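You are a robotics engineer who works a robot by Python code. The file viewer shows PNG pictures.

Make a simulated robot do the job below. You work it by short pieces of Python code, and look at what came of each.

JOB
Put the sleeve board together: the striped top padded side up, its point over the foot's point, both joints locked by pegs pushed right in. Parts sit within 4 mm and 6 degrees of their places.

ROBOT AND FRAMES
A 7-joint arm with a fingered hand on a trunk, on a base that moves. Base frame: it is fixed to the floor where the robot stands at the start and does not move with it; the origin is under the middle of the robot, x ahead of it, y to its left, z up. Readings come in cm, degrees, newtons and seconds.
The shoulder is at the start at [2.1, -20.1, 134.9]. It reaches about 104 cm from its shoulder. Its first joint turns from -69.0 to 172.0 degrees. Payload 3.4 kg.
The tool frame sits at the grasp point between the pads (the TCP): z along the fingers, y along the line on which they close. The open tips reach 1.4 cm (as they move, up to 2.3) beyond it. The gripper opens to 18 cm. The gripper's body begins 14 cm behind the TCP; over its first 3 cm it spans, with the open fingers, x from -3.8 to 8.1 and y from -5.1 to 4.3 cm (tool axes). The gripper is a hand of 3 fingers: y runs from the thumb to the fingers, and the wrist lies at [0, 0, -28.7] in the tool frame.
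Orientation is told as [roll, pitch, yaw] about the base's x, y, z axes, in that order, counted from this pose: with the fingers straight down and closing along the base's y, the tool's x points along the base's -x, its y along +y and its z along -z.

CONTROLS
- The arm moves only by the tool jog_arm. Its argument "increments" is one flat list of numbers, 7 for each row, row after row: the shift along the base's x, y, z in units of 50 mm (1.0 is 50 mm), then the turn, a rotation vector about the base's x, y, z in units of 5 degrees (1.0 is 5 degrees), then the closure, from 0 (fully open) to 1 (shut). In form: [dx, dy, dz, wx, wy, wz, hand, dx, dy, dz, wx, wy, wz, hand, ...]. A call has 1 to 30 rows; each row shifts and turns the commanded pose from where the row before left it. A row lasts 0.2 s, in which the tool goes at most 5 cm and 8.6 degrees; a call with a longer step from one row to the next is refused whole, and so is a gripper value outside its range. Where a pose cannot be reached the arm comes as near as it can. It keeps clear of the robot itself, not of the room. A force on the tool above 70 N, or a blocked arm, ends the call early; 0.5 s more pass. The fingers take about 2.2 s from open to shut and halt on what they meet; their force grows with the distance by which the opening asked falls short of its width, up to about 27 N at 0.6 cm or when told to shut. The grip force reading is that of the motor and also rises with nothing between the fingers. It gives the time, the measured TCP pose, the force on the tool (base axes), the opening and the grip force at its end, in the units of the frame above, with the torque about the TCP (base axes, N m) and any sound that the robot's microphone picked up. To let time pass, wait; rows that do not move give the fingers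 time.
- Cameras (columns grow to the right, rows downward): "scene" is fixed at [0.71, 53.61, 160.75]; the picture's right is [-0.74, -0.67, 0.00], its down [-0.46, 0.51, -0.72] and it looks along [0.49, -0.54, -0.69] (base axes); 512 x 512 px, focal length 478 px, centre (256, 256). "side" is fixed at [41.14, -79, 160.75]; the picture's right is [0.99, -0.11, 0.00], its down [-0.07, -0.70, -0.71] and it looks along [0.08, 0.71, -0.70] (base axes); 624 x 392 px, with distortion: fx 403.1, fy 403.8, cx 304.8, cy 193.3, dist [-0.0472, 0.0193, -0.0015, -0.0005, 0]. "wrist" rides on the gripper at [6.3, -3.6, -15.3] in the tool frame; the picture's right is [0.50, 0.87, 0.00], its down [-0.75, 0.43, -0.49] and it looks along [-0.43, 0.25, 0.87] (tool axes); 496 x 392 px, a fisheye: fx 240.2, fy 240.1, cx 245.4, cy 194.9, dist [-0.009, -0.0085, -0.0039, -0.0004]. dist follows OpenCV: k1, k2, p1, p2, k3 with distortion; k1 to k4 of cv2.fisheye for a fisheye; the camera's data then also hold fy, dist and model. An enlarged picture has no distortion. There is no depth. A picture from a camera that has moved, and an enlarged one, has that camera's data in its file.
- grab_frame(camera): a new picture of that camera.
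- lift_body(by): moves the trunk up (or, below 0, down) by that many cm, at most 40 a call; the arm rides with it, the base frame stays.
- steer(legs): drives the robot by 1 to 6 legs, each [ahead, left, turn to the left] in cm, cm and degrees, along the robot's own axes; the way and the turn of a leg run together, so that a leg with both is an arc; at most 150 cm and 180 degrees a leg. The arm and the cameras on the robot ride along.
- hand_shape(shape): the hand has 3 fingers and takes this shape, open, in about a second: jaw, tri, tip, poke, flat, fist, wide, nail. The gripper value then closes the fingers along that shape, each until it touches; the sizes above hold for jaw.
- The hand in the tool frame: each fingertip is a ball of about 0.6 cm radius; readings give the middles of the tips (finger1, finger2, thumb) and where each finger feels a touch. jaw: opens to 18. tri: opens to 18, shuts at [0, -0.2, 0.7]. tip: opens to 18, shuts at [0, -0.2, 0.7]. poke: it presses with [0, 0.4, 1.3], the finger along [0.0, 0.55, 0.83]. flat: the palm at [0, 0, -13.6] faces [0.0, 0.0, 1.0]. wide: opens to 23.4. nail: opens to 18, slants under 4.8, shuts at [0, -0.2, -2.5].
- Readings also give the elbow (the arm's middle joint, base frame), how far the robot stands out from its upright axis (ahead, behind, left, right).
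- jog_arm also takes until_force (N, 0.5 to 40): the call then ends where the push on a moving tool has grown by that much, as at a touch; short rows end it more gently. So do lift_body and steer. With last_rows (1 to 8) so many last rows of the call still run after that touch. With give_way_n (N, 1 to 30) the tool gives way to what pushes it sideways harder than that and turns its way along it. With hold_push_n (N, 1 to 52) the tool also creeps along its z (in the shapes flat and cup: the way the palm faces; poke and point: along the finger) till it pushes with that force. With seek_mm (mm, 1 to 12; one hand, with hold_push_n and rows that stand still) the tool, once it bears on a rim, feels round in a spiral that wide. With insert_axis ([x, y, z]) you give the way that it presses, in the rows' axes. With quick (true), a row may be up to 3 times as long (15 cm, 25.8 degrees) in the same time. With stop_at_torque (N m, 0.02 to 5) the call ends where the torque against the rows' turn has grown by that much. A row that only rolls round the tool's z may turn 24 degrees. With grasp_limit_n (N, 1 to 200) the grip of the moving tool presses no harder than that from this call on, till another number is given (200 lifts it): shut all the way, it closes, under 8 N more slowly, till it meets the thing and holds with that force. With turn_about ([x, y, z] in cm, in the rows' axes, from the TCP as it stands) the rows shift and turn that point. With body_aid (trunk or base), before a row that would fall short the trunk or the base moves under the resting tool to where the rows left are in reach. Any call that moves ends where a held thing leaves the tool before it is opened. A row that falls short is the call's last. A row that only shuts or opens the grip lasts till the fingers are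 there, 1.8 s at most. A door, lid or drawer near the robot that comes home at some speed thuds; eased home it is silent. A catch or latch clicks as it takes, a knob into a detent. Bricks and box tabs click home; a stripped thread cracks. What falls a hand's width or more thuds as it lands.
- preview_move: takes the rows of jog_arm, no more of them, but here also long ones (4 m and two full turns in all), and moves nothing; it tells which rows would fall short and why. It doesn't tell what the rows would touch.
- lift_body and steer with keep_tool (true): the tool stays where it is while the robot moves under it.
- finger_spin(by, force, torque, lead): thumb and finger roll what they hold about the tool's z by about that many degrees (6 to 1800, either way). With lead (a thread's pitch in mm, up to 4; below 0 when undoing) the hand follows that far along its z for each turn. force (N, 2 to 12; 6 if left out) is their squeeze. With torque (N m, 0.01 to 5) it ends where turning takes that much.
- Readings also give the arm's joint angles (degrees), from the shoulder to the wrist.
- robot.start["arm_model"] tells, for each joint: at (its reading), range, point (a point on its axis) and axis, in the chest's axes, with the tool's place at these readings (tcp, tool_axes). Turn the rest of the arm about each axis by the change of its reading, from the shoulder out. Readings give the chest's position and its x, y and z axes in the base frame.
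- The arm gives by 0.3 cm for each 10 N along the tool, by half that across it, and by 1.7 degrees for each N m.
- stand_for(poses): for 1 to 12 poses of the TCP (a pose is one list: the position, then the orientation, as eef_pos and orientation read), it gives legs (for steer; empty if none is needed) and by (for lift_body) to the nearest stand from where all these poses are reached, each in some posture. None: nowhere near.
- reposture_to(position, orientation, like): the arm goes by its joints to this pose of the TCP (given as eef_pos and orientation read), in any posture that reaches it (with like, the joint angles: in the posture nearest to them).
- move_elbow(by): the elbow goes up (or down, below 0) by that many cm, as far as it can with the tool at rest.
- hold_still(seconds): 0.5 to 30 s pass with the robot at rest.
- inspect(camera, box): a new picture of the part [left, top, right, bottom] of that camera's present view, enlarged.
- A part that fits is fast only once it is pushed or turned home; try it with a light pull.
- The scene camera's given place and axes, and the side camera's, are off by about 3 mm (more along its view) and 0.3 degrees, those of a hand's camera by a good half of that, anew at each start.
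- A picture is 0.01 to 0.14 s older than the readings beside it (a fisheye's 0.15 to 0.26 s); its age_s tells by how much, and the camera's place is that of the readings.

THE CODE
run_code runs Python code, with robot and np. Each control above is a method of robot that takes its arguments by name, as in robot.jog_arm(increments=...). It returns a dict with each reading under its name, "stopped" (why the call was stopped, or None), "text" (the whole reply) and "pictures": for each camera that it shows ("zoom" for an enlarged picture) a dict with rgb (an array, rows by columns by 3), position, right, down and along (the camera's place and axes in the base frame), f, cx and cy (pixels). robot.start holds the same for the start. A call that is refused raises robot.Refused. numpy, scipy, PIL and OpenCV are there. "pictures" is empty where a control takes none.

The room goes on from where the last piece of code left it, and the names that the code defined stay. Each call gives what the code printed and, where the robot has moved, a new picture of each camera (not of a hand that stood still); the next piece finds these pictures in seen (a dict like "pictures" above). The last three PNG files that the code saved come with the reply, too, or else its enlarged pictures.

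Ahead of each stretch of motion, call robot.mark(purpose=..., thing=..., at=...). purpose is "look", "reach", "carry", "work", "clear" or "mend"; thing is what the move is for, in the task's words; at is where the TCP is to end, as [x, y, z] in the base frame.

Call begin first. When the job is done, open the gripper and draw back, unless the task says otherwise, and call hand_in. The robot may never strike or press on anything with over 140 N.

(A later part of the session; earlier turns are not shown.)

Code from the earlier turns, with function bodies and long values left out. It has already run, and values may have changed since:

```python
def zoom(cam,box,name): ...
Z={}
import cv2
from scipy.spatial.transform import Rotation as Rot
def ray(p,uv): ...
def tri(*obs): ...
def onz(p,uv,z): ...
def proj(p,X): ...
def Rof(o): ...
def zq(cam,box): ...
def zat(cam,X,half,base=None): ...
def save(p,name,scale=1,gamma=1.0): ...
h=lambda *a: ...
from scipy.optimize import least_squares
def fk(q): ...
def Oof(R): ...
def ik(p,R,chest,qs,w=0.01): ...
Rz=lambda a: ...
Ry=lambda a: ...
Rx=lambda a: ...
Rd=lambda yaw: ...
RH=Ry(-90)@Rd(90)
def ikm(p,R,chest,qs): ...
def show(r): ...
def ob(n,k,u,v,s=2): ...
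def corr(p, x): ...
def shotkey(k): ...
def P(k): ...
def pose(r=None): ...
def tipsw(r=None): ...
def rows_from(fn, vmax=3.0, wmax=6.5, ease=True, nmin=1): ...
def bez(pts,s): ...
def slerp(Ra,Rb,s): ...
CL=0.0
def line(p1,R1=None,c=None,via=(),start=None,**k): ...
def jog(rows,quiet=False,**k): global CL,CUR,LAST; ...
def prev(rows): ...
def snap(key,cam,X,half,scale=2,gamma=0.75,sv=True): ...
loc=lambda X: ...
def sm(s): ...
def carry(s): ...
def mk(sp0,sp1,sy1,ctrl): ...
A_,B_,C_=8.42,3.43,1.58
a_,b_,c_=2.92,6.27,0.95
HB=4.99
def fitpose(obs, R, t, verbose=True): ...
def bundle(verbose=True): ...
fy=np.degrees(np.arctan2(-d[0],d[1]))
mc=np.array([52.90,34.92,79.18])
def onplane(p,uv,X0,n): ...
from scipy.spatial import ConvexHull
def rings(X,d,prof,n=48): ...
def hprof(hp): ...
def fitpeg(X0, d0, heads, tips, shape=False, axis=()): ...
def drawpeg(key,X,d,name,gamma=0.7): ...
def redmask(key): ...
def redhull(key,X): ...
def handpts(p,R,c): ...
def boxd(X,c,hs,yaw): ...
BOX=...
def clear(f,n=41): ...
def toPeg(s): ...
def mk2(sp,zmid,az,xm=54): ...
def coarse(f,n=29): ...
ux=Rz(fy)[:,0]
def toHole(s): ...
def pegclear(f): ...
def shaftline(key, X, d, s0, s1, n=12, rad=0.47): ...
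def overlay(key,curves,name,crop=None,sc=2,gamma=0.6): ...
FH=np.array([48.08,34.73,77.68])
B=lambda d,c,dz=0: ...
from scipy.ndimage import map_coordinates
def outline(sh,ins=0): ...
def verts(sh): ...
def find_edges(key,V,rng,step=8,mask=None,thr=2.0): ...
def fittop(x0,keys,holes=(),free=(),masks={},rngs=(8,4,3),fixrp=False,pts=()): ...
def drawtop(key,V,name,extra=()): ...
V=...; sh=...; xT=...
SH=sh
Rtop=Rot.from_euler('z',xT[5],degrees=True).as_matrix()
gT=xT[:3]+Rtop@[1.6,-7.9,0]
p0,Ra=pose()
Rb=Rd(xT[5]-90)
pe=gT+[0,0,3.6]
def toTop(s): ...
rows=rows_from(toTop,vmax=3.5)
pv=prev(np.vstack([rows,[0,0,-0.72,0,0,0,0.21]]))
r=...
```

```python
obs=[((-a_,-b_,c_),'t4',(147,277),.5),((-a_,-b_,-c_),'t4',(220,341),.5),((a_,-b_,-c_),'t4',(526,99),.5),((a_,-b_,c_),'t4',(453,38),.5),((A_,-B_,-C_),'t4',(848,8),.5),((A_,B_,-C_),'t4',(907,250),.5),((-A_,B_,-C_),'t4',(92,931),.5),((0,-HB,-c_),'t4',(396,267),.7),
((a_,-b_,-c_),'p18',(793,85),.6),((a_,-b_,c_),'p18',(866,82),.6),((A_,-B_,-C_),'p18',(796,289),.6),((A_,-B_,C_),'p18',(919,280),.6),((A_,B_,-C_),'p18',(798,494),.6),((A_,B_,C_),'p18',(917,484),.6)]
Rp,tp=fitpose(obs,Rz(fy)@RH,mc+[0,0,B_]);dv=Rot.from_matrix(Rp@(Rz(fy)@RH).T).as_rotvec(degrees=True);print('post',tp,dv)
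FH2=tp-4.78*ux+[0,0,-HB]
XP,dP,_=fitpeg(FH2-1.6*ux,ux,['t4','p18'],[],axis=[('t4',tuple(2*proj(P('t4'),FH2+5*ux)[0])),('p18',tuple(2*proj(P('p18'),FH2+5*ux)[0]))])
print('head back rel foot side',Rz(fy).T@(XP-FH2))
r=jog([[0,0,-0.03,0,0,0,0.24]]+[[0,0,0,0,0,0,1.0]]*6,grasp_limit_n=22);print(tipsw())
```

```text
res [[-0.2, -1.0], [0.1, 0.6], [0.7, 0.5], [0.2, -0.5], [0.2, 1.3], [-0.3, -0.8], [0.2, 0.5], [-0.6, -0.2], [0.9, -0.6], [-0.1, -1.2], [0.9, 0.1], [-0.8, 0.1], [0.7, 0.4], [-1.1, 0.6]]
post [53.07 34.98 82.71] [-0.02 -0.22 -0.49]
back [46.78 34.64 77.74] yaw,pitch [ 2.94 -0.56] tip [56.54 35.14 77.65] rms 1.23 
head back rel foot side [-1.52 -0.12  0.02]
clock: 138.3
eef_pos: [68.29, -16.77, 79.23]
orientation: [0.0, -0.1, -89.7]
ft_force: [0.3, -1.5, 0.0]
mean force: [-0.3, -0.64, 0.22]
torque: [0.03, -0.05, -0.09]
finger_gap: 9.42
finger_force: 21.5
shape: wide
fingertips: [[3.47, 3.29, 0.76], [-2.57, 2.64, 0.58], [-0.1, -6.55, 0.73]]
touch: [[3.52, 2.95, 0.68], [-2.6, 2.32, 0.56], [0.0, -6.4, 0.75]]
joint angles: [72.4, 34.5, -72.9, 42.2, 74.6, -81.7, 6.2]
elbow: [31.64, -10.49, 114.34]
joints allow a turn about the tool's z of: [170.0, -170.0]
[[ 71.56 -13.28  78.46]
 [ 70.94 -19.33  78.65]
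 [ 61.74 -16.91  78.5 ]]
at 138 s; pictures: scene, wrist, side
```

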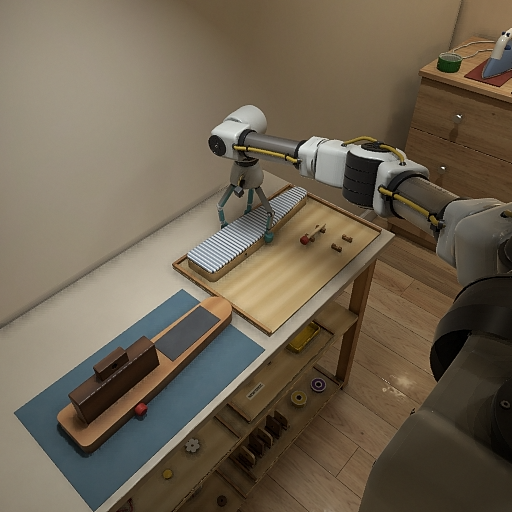

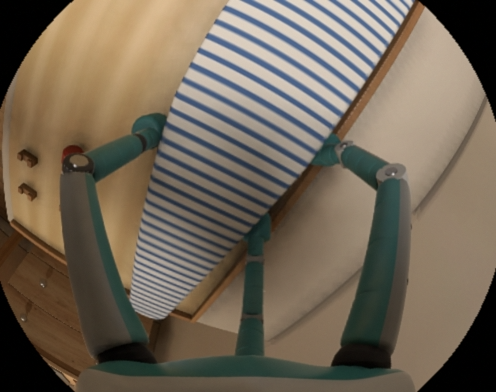

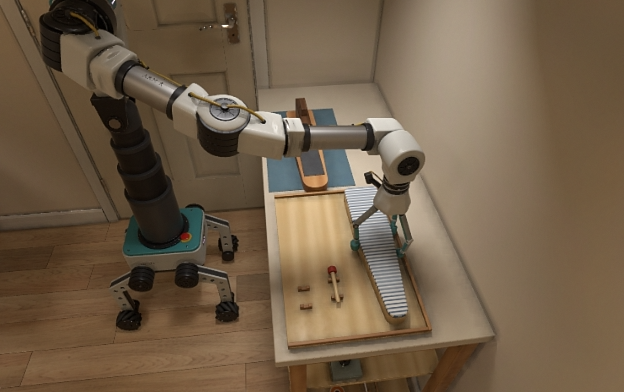

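```python
POST=tp.copy();PYAW=fy+dv[2]
robot.mark(purpose='carry',thing='striped top onto the post',at=[55,27,89])
r=jog([[0,0,d/5,0,0,0,1.0] for d in [0.2,0.4,0.6,0.9,1.0,0.8,0.4,0,0,0]]);print(tipsw());print(r['stopped'])
snap('t6','side',[66.5,-18,83],100);snap('t7','scene',[65,-16,83],75)
```

```text
clock: 140.4
eef_pos: [68.11, -16.75, 83.36]
orientation: [-0.1, 0.0, -89.5]
ft_force: [-0.7, 0.1, -5.9]
mean force: [0.15, -0.09, -4.82]
torque: [-0.05, -0.12, 0.02]
finger_gap: 9.59
finger_force: 21.6
shape: wide
fingertips: [[4.1, 2.56, 0.8], [-2.54, 2.3, 0.6], [0.06, -7.08, 0.58]]
touch: [[3.97, 2.35, 0.93], [-2.42, 1.85, 0.66], [0.02, -6.75, 0.63]]
joint angles: [75.2, 37.9, -73.6, 48.9, 75.8, -85.5, 9.2]
elbow: [31.38, -12.42, 116.31]
joints allow a turn about the tool's z of: [170.0, -180.0]
[[ 70.63 -12.63  82.56]
 [ 70.43 -19.27  82.76]
 [ 61.03 -16.75  82.79]]
None
at 140 s; pictures: scene, wrist, side, t6.png, t7.png
```

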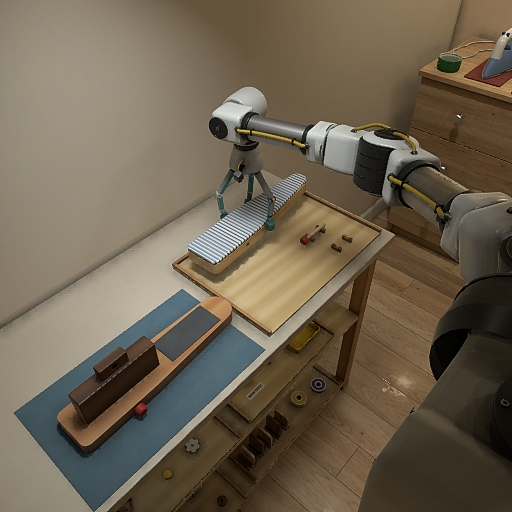

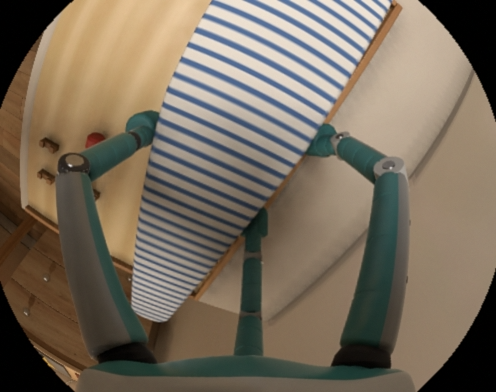

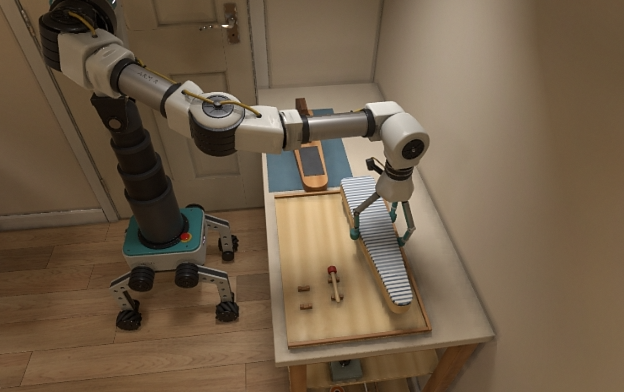

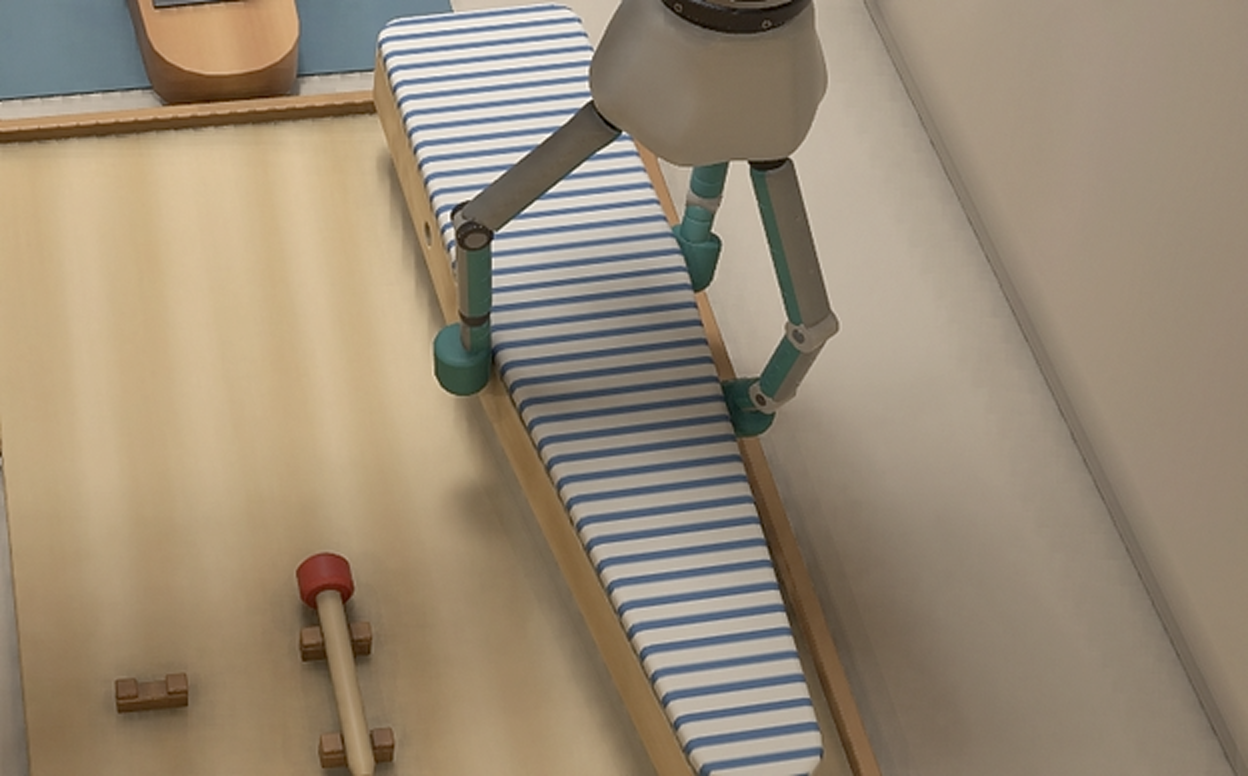

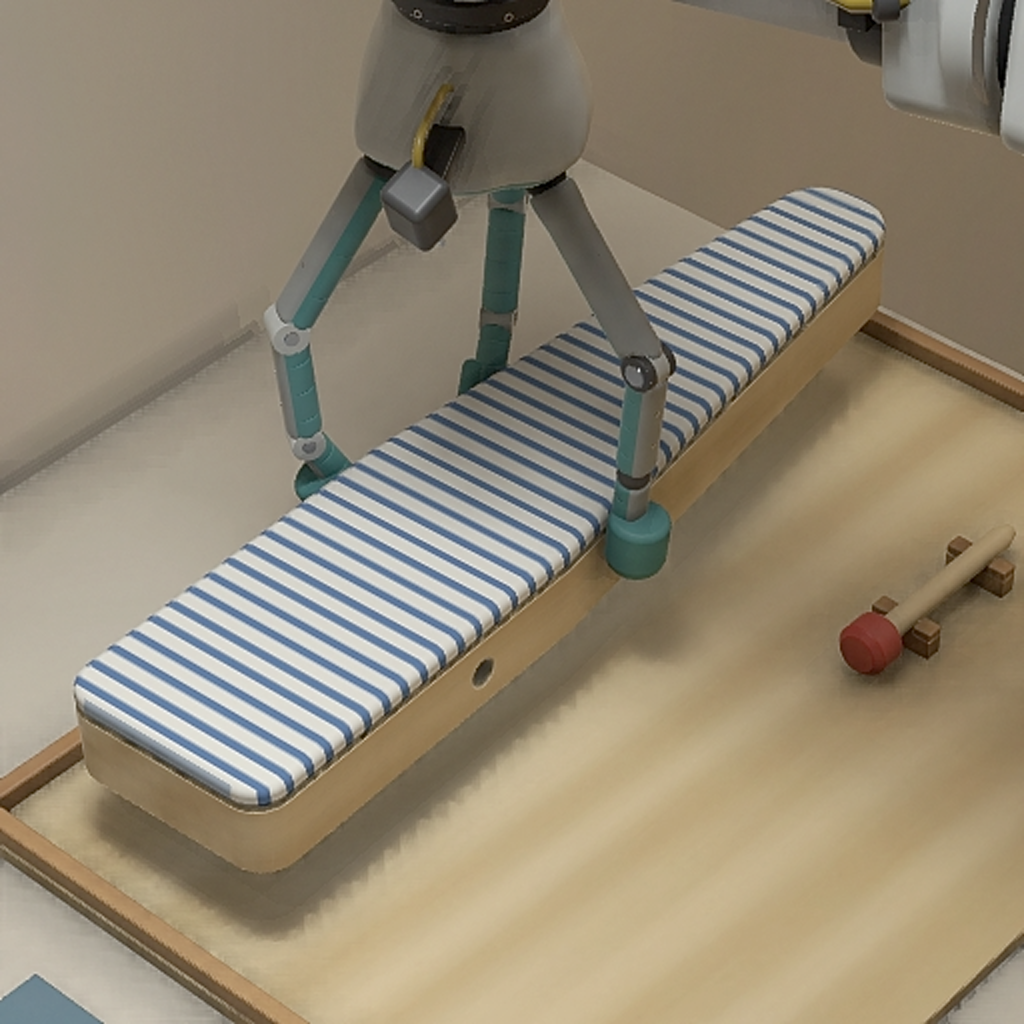

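```python
pt,Rt=pose()
x1,_,V=fittop([65.5,-8.9,80.5,-2,0,4.5],['t6','t7'],holes=[('t7',(483,673)),('t6',(429,236))],rngs=(14,10,6,4,3))
drawtop('t6',V,'o1');drawtop('t7',V,'o2')
def TR(x): return Rot.from_euler('xyz',x[3:6],degrees=True).as_matrix()
Rin=Rt.T@TR(x1);tin=Rt.T@(x1[:3]-pt);print(tin)
```

```text
pose [65.48 -8.64 80.9  -1.15  0.59  3.03] med res 0.26 {'t6': 93, 't7': 128} {}
[ 8.13 -2.55  2.46]
at 140 s; pictures: o1.png, o2.png
```

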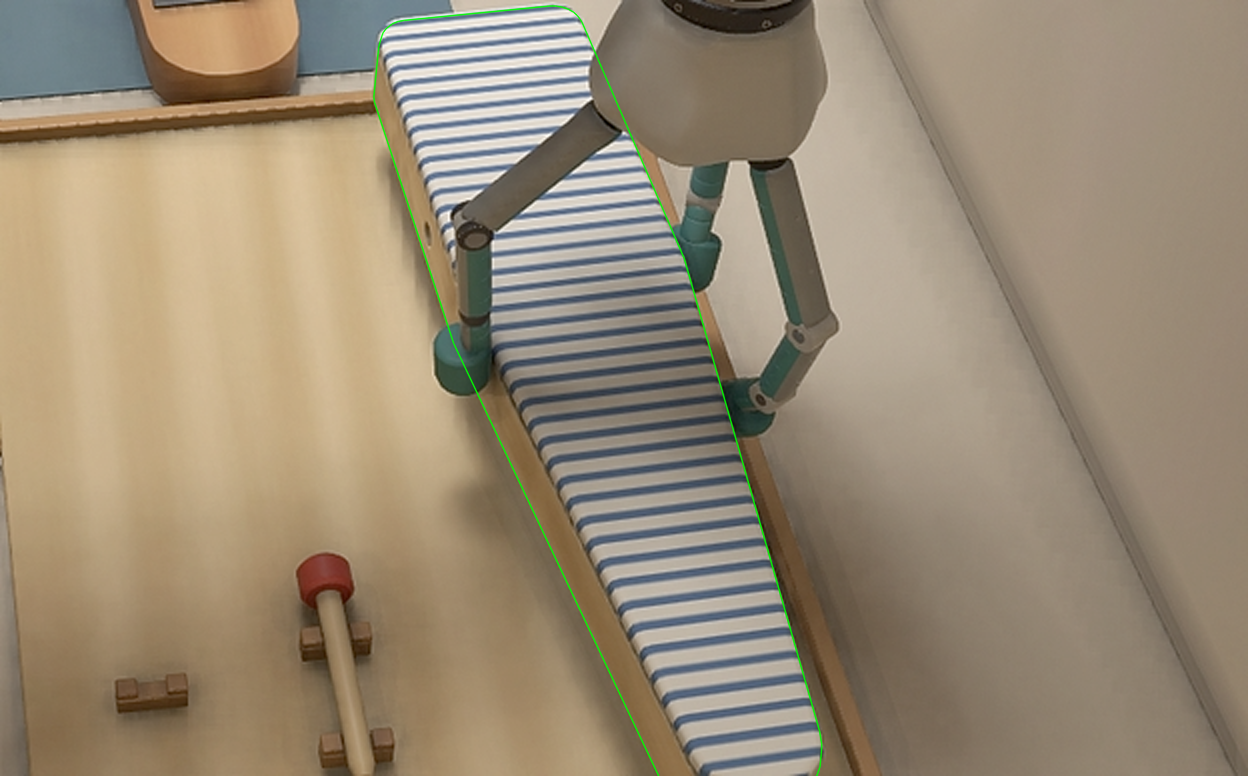

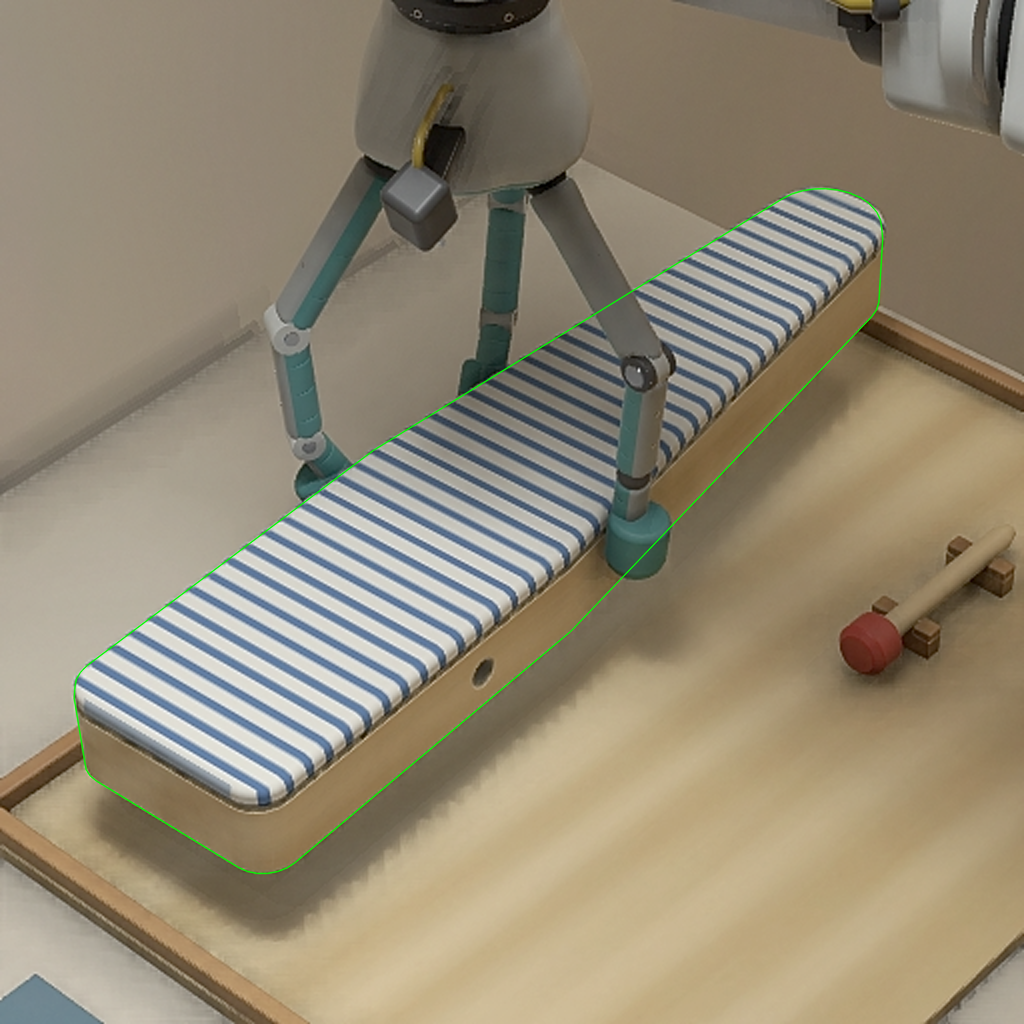

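```python
Rg=Rz(PYAW)@Rin.T
seat=POST+[0,0,B_]
pe=seat+[0,0,2.85+1.4]-Rg@tin;print(seat,pe,Oof(Rg))
p0,Ra=pose()
def toPost(s): return bez([p0,p0+[-2,3,11],[58,6,96],pe+[0,-3,2.5],pe],s),slerp(Ra,Rg,sm(s/0.6)),1.0
for s in np.linspace(0,1,9):
    p,R,_=toPost(s);Vv=verts(SH)@(R@Rin).T+p+R@tin;print(round(s,2),p,'ymax',Vv[:,1].max().round(1),'zmin',Vv[:,2].min().round(1))
rows=rows_from(toPost,vmax=2.2);print(len(rows))
pv=prev(np.vstack([rows,[0,0,-0.9,0,0,0,1]]))
if 'every row is in reach' in pv['text']:
    r=jog(np.vstack([rows,[[0,0,0,0,0,0,1]]*3]));print(r['stopped'])
    snap('t8','side',[53,27,91],62);snap('t9','scene',[51.5,36,90],55,gamma=0.65);snap('t10','scene',[52.5,16,91],60,gamma=0.65)
```

```text
[53.07 34.98 86.14] [55.45 26.75 92.71] [  0.44   1.17 -91.03]
0.0 [ 68.11 -16.75  83.36] ymax 3.1 zmin 80.6
0.12 [ 66.62 -13.82  88.04] ymax 6.0 zmin 85.4
0.25 [64.49 -8.62 91.26] ymax 11.2 zmin 88.7
0.38 [62.13 -1.95 93.3 ] ymax 17.9 zmin 90.9
0.5 [59.86  5.38 94.4 ] ymax 25.2 zmin 92.1
0.62 [57.95 12.61 94.74] ymax 32.4 zmin 92.4
0.75 [56.54 19.04 94.5 ] ymax 38.8 zmin 92.2
0.88 [55.71 23.97 93.79] ymax 43.8 zmin 91.5
1.0 [55.45 26.75 92.71] ymax 46.6 zmin 90.4
25
every row is in reach
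fingertips at the last pose, as now bent (base frame): [[58.2, 30.8, 87.7], [57.7, 24.2, 87.7], [48.4, 26.9, 87.7]]
clock: 146.8
eef_pos: [55.41, 26.78, 92.85]
orientation: [0.6, 1.3, -91.0]
ft_force: [-0.3, -0.6, -5.3]
mean force: [0.02, 0.12, -5.07]
torque: [-0.1, -0.12, -0.01]
finger_gap: 9.63
finger_force: 22.1
shape: wide
fingertips: [[3.99, 2.59, 0.8], [-2.71, 2.13, 0.63], [0.06, -7.08, 0.58]]
touch: [[4.04, 2.35, 0.82], [-2.65, 1.86, 0.59], [-0.01, -6.86, 0.53]]
joint angles: [75.5, 24.3, -73.9, 100.8, 76.4, -100.2, 74.0]
elbow: [35.13, -4.14, 115.28]
joints allow a turn about the tool's z of: [100.0, -240.0]
None
at 147 s; pictures: scene, wrist, side, t8.png, t9.png, t10.png
```

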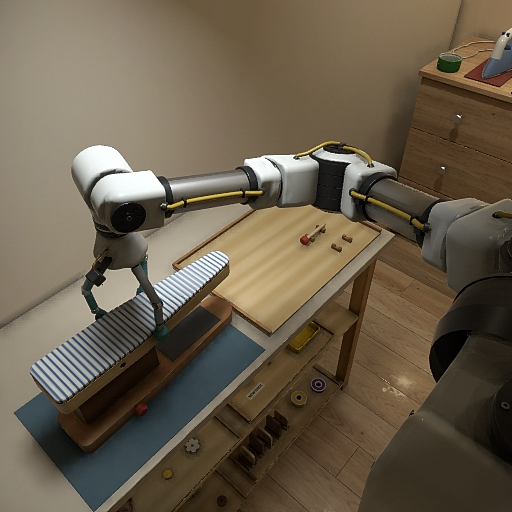

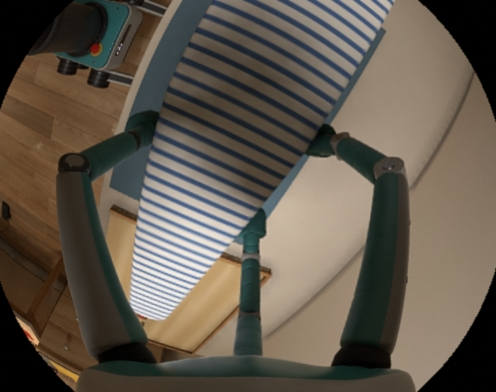

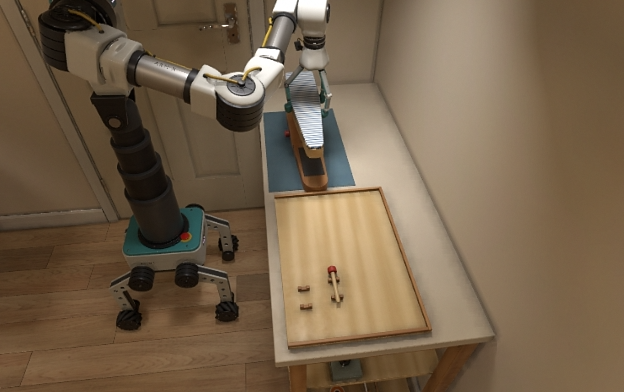

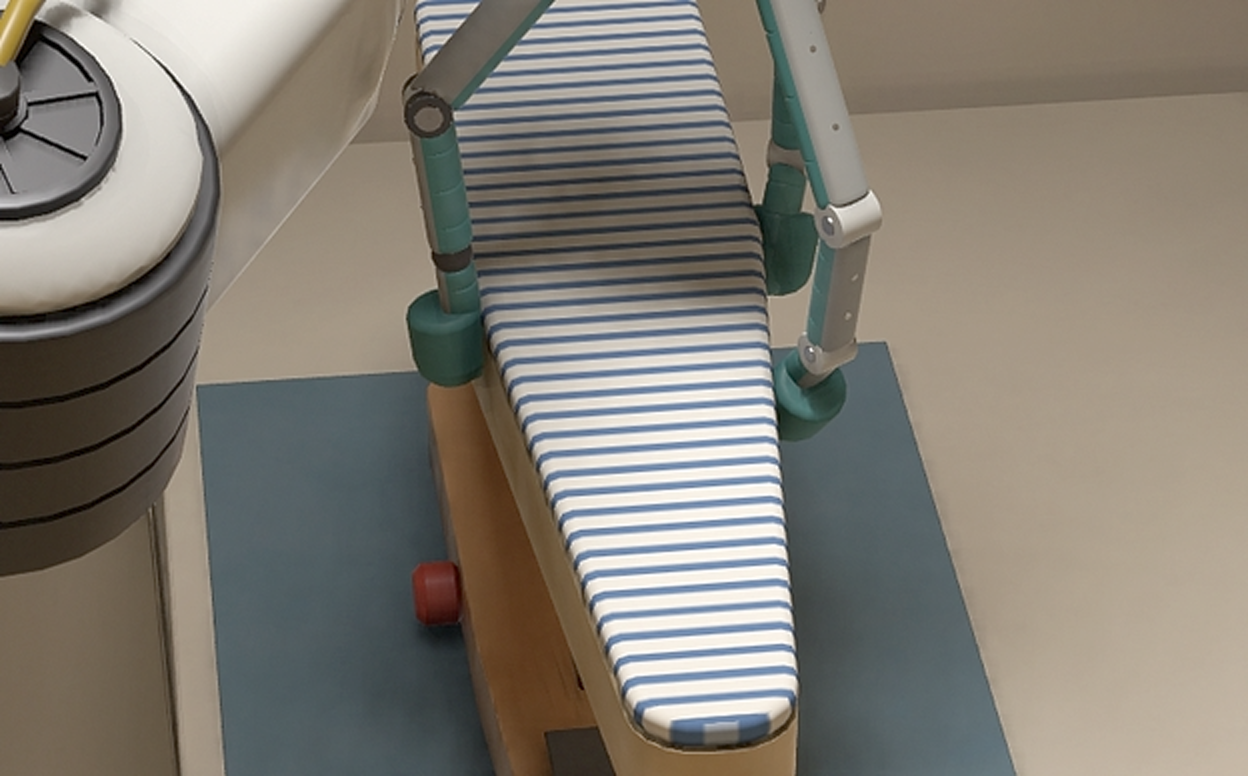

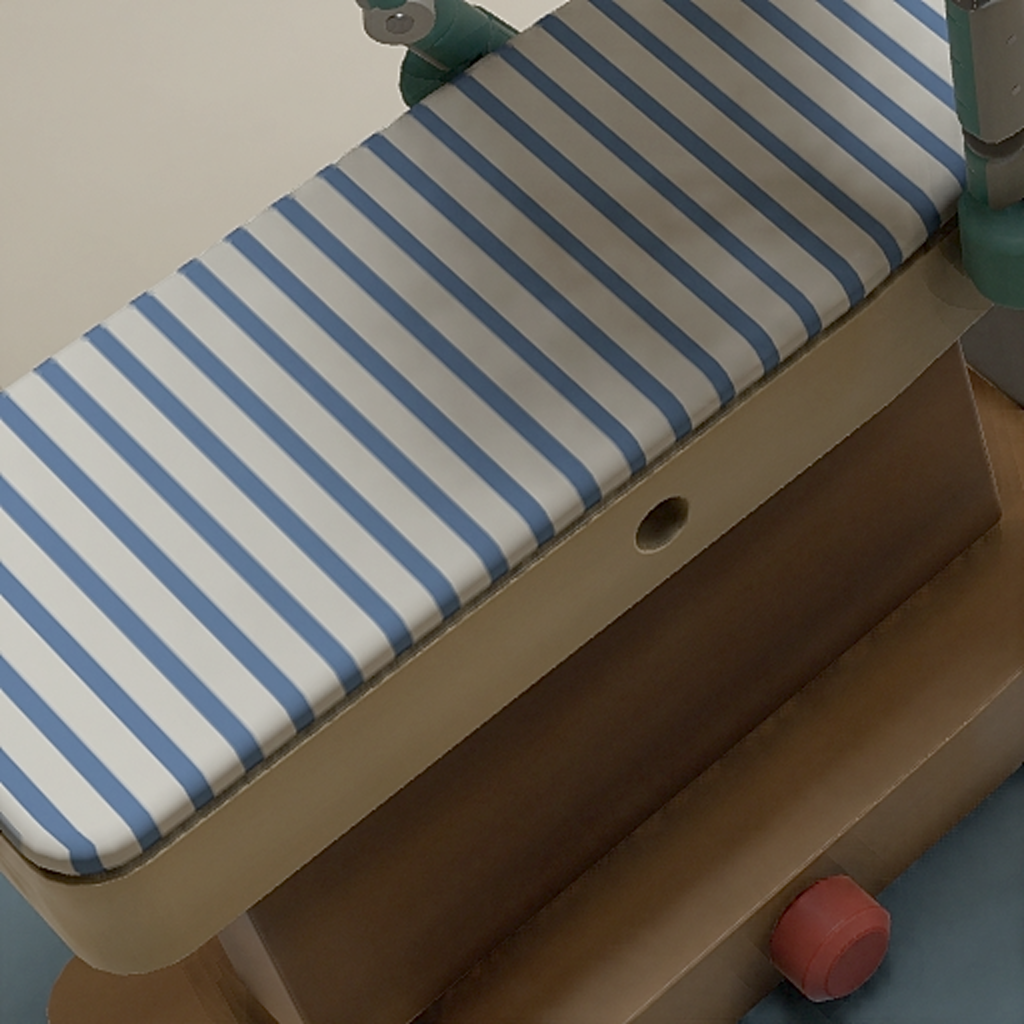

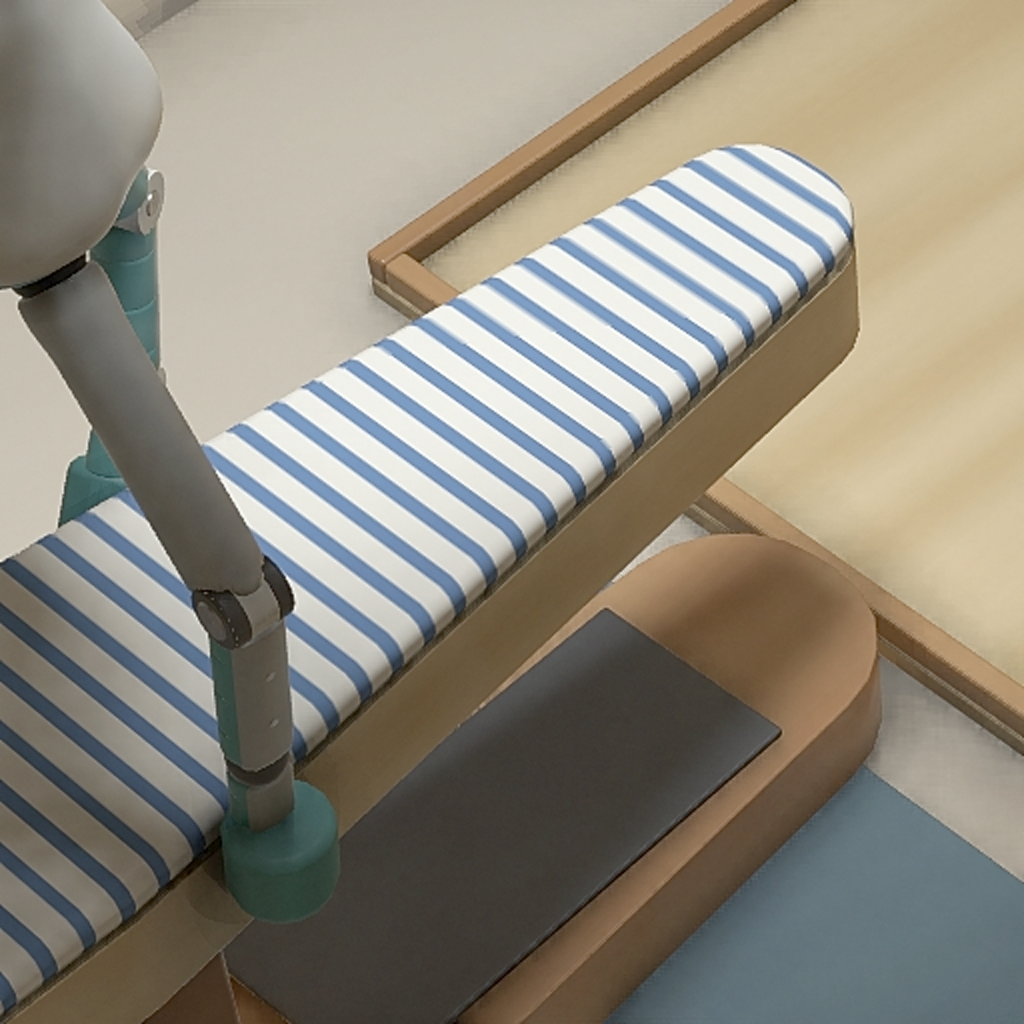

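```python
snap('t11','scene',[52,43,91],50,sv=False);snap('t12','side',[53,12,91],52,sv=False);snap('t13','side',[53,41,92],52,sv=False)
pt,Rt=pose()
x0=np.r_[pt+Rt@tin,Rot.from_matrix(Rt@Rin).as_euler('xyz',degrees=True)];print('expected',x0)
x2,_,V=fittop(x0,['t8','t9','t10','t11','t12','t13'],holes=[('t9',(662,524))],rngs=(12,7,4,3))
print('rel post',Rz(PYAW).T@(x2[:3]-seat),'yaw diff',x2[5]-PYAW)
e=np.array([onz(P('t4'),h(*uv),79.26) for uv in [(272,1022),(500,812),(860,495)]]);print(e,np.degrees(np.arctan2(-(e[0]-e[2])[0],(e[0]-e[2])[1])),[(Rz(PYAW).T@(q-POST))[0] for q in e])
drawtop('t8',V,'o1');drawtop('t9',V,'o2');drawtop('t13',V,'o3')
```

```text
expected [53.03 35.01 90.55  0.12 -0.17  1.52]
pose [52.81 35.1  90.77  0.8   0.52  1.16] med res 0.26 {'t8': 90, 't9': 116, 't10': 118, 't11': 104, 't12': 71, 't13': 70} {}
rel post [-0.26  0.12  4.63] yaw diff -0.3383952485982873
[[47.95 42.3  79.26]
 [48.22 37.76 79.26]
 [48.46 30.18 79.26]] 2.4437473319381535 [np.float64(-4.928811429647619), np.float64(-4.77554087455642), np.float64(-4.7282320010362415)]
at 147 s; pictures: o1.png, o2.png, o3.png
```

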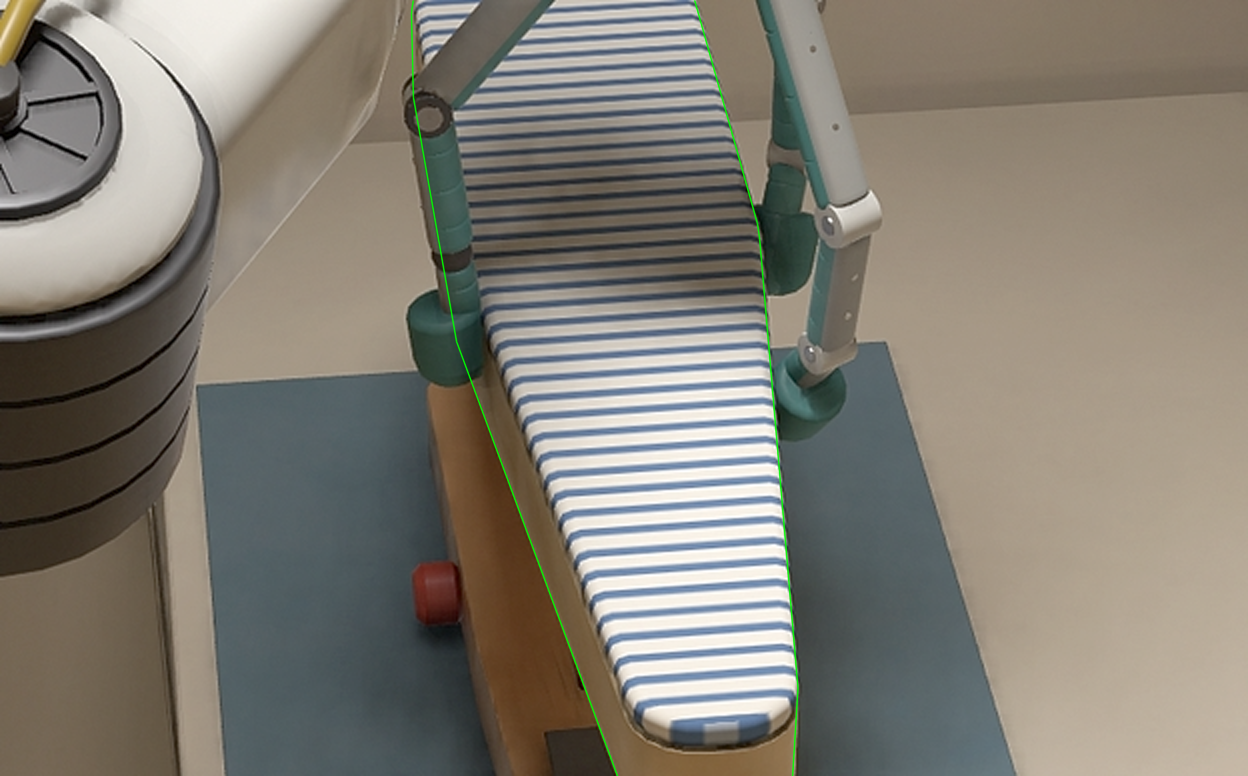

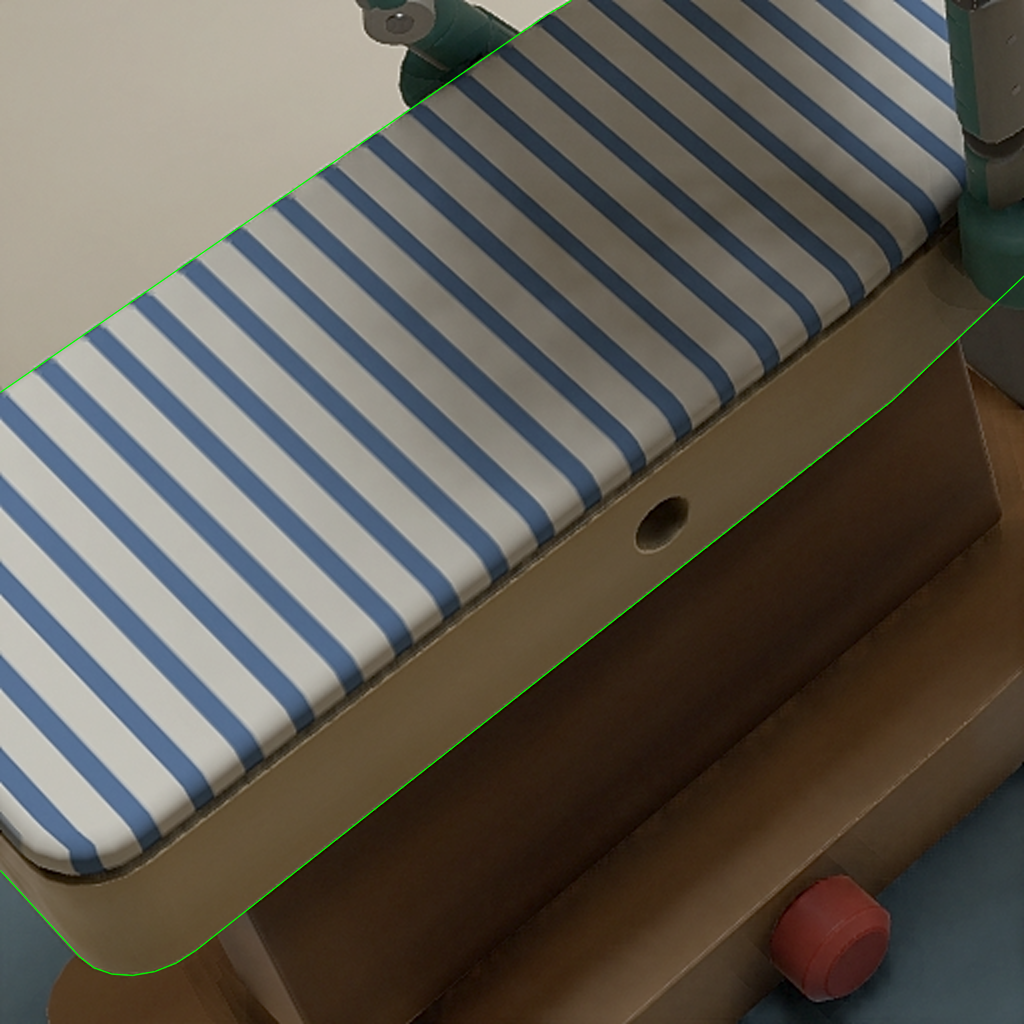

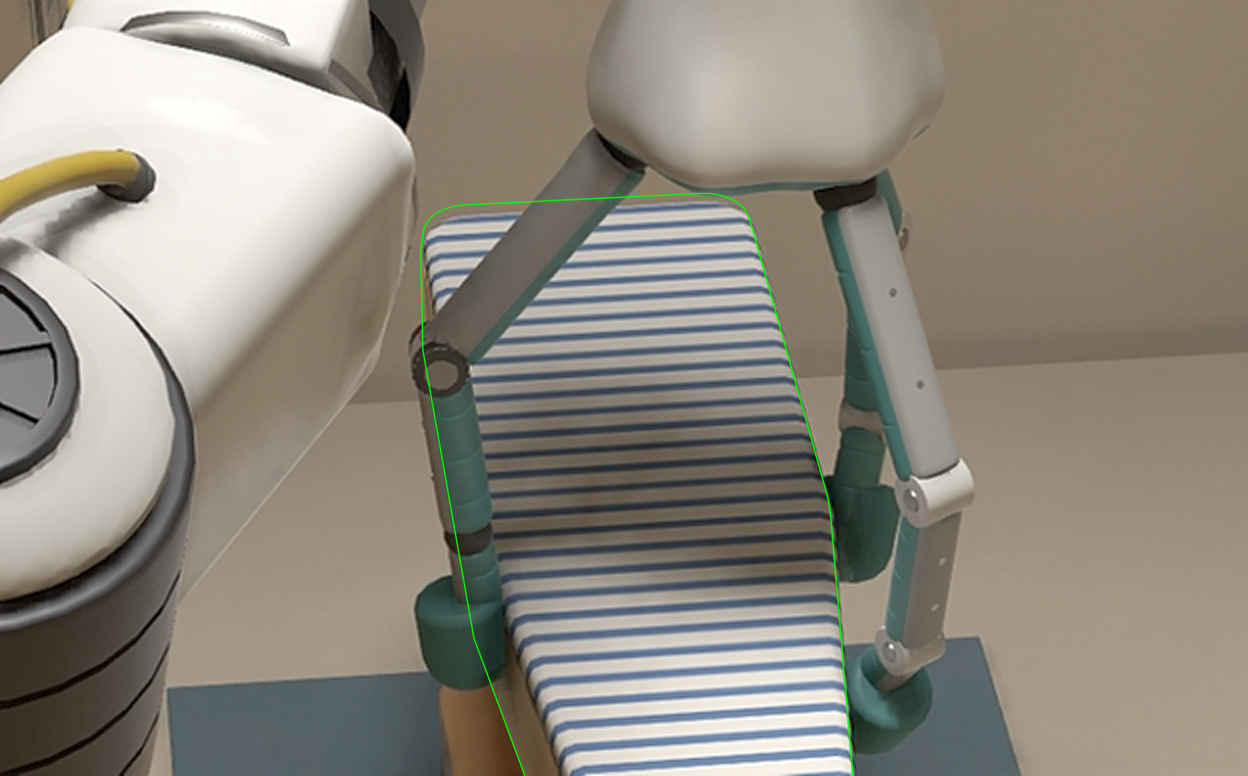

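```python
def stripes(key,x,bx):
    R=TR(x);zz=SH['tw']+SH['tp'];ys=np.arange(-28,10.6,0.02)
    uv=proj(P(key),np.c_[np.full_like(ys,bx),ys,np.full_like(ys,zz)]@R.T+x[:3])
    im=Z[key]['rgb'].astype(float);H,W=im.shape[:2]
    ok=(uv[:,0]>2)&(uv[:,0]<W-2)&(uv[:,1]>2)&(uv[:,1]<H-2)
    c=[map_coordinates(im[...,i],[uv[:,1]-.5,uv[:,0]-.5],order=1) for i in range(3)]
    b=(c[2]-c[0])/(c[2]+c[0]+1);m=(b>0.08)&ok&(c[2]>c[1])
    from scipy.ndimage import label
    lab,n=label(m);out=[]
    for i in range(1,n+1):
        j=np.nonzero(lab==i)[0]
        if 0.2<len(j)*0.02<0.55 and ok[max(j[0]-5,0)] and ok[min(j[-1]+5,len(ys)-1)]:
            w=b[j]-0.08;jc=(j*w).sum()/w.sum();out.append((np.interp(jc,np.arange(len(ys)),ys),np.array([np.interp(jc,np.arange(len(ys)),uv[:,a]) for a in (0,1)])))
    return out
for k in ['a7','a8','a9','a10']:
    y=np.array([s[0] for s in stripes(k,xT,0)]);print(k,np.round(y[:3],2),np.round(y[-3:],2),np.median(np.diff(y)).round(3))
```

```text
a7 [-10.7   -9.73  -8.73] [8.01 8.98 9.97] 0.984
a8 [-27.47 -26.49 -25.51] [-15.68 -14.68 -13.71] 0.981
a9 [-11.67 -10.67  -9.7 ] [ 8.05  9.01 10.02] 0.987
a10 [-27.42 -26.43 -25.45] [-6.74 -5.75 -4.77] 0.984
at 147 s; pictures: none, as the robot has not moved
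```

```python
ys=np.concatenate([[s[0] for s in stripes(k,xT,bx)] for k in ['a7','a8','a9','a10'] for bx in (-1.2,1.2)])
kk=np.round((ys-10.0)/0.985);SP=np.polyfit(kk,ys,1);print(SP,np.std(ys-np.polyval(SP,kk)))
def fittop2(x,keys,holes=(),rngs=(5,3,3),wedge={}):
    x=np.array(x,float);Pk={k:P(k) for k in keys};V0=verts(SH);zz=SH['tw']+SH['tp']
    for rng in rngs:
        V=V0@TR(x).T+x[:3];Rb=TR(x);xx=x.copy()
        side=lambda c,X:-26<(Rb.T@(X-xx[:3]))[1]<9.8
        E={k:find_edges(k,V,rng,mask=side) for k in keys};E={k:[np.array(c) for c in list(zip(*e))[1:]] for k,e in E.items() if e}
        S={}
        for k in keys:
            s=[(bx,np.polyval(SP,np.round((y-SP[1])/SP[0])),*uv) for bx in (-1.2,1.2) for y,uv in stripes(k,x,bx)]
            if s: S[k]=np.array(s)
        def parts(x):
            R=TR(x);V=V0@R.T+x[:3];out={}
            for k,(i,j,a,c,n) in E.items(): out[k+' edge']=((proj(Pk[k],V[i]*(1-a[:,None])+V[j]*a[:,None])-c)*n).sum(1)*wedge.get(k,1)
            for k,s in S.items():
                M=np.c_[s[:,:2],np.full(len(s),zz)];a=proj(Pk[k],M@R.T+x[:3]);b=proj(Pk[k],(M+[1,0,0])@R.T+x[:3]);t=(b-a)/np.linalg.norm(b-a,axis=1)[:,None];w=s[:,2:]-a
                out[k+' stripe']=t[:,0]*w[:,1]-t[:,1]*w[:,0]
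            for k,uv in holes: out[k+' hole']=3*(proj(Pk[k],R@[-SH['W'],0,1.56]+x[:3])[0]-np.array(uv)/2)
            return out
        x=least_squares(lambda x:np.concatenate(list(parts(x).values())),x,loss='cauchy',f_scale=1.0).x
    print('pose',x);print({k:(len(v),round(float(np.median(v)),2),round(float(np.median(np.abs(v))),2)) for k,v in parts(x).items()})
    return x
xr=fittop2(xT,['a7','a8','a9','a10'])
x3=fittop2(x2,['t8','t9','t10','t11','t12','t13'],holes=[('t9',(662,524))])
print('rel post',Rz(PYAW).T@(x3[:3]-seat),'yaw diff',x3[5]-PYAW)
drawtop('t13',verts(SH)@TR(x3).T+x3[:3],'o1');drawtop('t12',verts(SH)@TR(x3).T+x3[:3],'o2')
```

```text
[0.99 9.99] 0.025358619512571838
pose [66.42 -8.91 76.83 -0.13  0.02  0.5 ]
{'a7 edge': (82, 0.0, 0.25), 'a8 edge': (77, 0.01, 0.01), 'a9 edge': (96, 0.24, 0.24), 'a10 edge': (81, -0.01, 0.25), 'a7 stripe': (43, -0.11, 0.16), 'a8 stripe': (30, 0.29, 0.29), 'a9 stripe': (47, -0.03, 0.1), 'a10 stripe': (49, -0.03, 0.12)}
pose [52.74 35.17 90.86  1.07  0.65  1.35]
{'t8 edge': (75, -0.34, 0.47), 't9 edge': (103, -0.01, 0.25), 't10 edge': (90, -0.15, 0.3), 't11 edge': (60, 0.03, 0.03), 't12 edge': (52, -0.37, 0.46), 't13 edge': (60, -0.35, 0.8), 't8 stripe': (60, -0.74, 3.69), 't9 stripe': (37, 0.17, 0.49), 't10 stripe': (40, -0.19, 0.32), 't11 stripe': (23, 0.56, 0.57), 't12 stripe': (32, 5.07, 5.39), 't13 stripe': (42, -1.53, 2.63), 't9 hole': (2, -3.44, 4.29)}
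rel post [-0.32  0.19  4.72] yaw diff -0.14482921417722294
at 147 s; pictures: o1.png, o2.png
```

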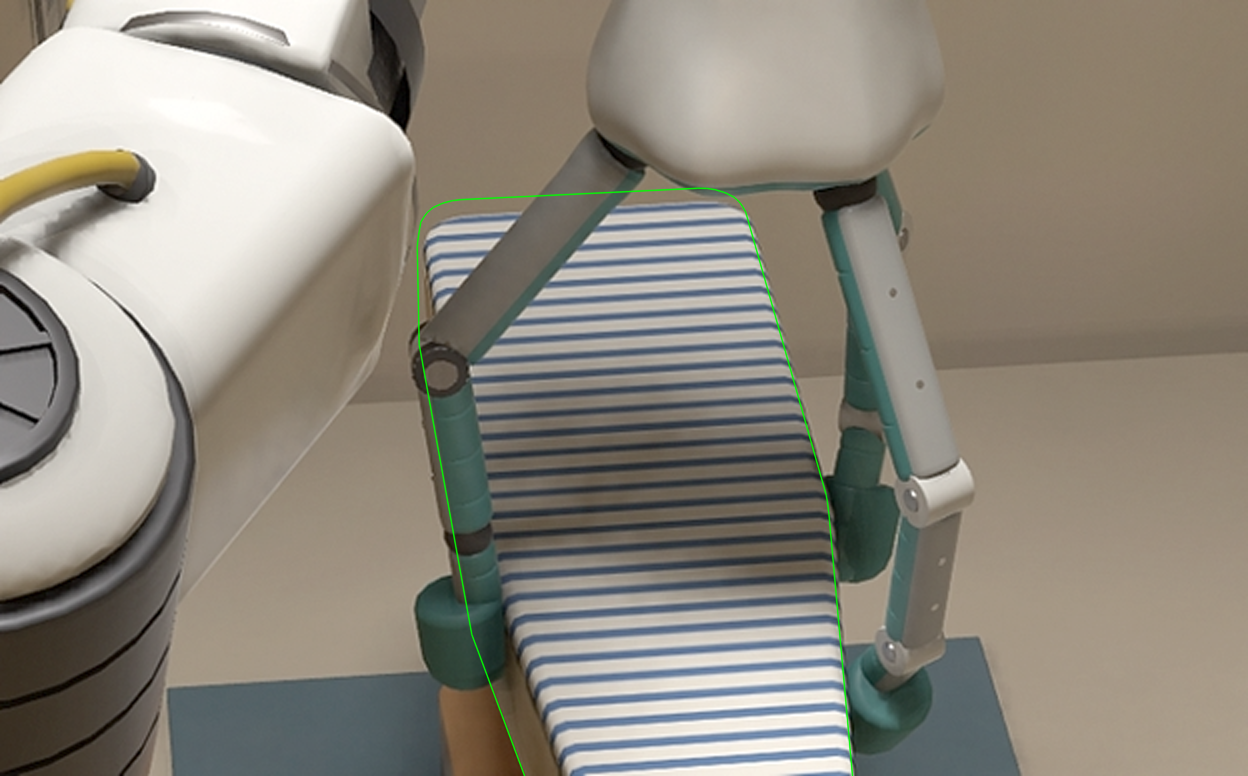

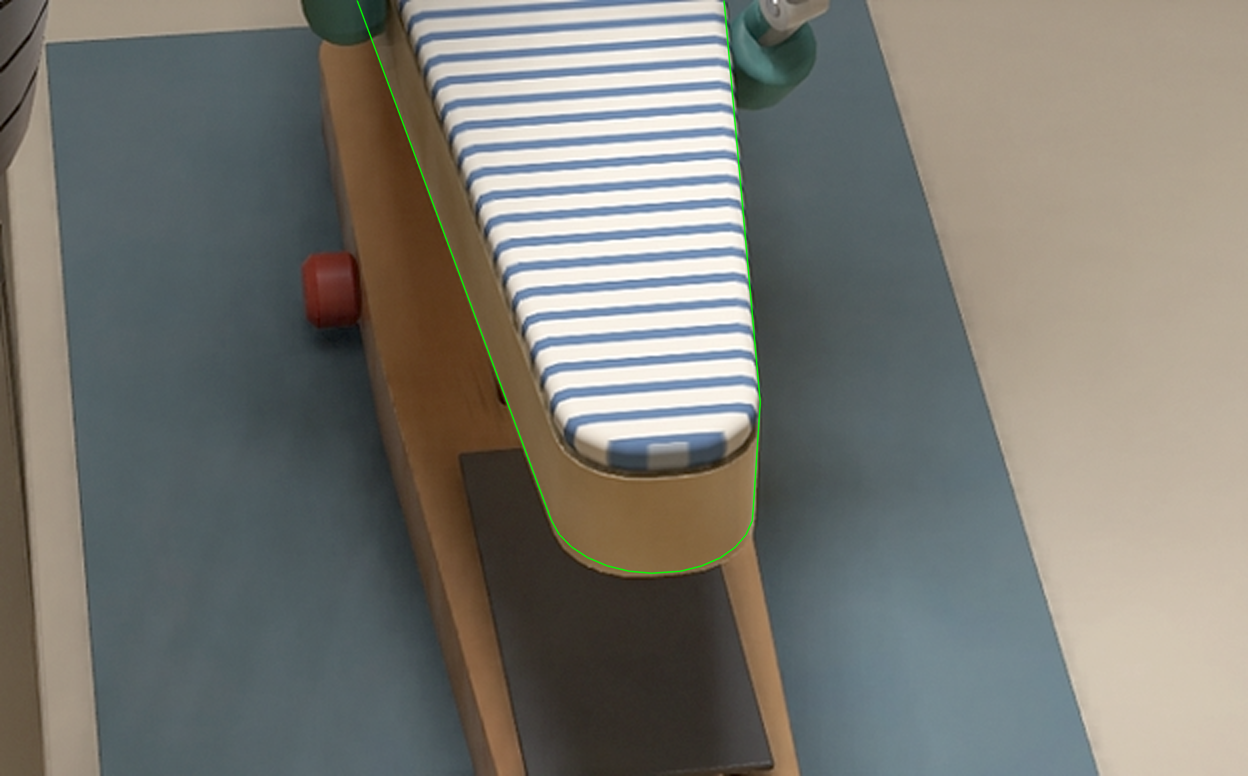

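```python
x3=fittop2([52.95,35.05,90.55,0.6,0.3,1.2],['t8','t9','t10','t11','t12','t13'],holes=[('t9',(662,524))],rngs=(5,4,3,3))
print('rel post',Rz(PYAW).T@(x3[:3]-seat),'yaw diff',x3[5]-PYAW)
drawtop('t13',verts(SH)@TR(x3).T+x3[:3],'o1');drawtop('t9',verts(SH)@TR(x3).T+x3[:3],'o2')
```

```text
pose [53.06 35.01 90.46  0.6  -0.59  0.72]
{'t8 edge': (71, 0.25, 0.76), 't9 edge': (104, 0.03, 0.5), 't10 edge': (82, 0.01, 1.74), 't11 edge': (59, 0.04, 0.25), 't12 edge': (53, -0.26, 0.76), 't13 edge': (45, 1.25, 1.26), 't8 stripe': (60, 0.41, 0.41), 't9 stripe': (38, -0.27, 0.28), 't10 stripe': (41, 0.05, 0.18), 't11 stripe': (24, -0.39, 0.39), 't12 stripe': (32, 0.4, 0.4), 't13 stripe': (43, 0.05, 0.11), 't9 hole': (2, -0.26, 1.38)}
rel post [-0.01  0.03  4.31] yaw diff -0.7720257508160674
at 147 s; pictures: o1.png, o2.png
```

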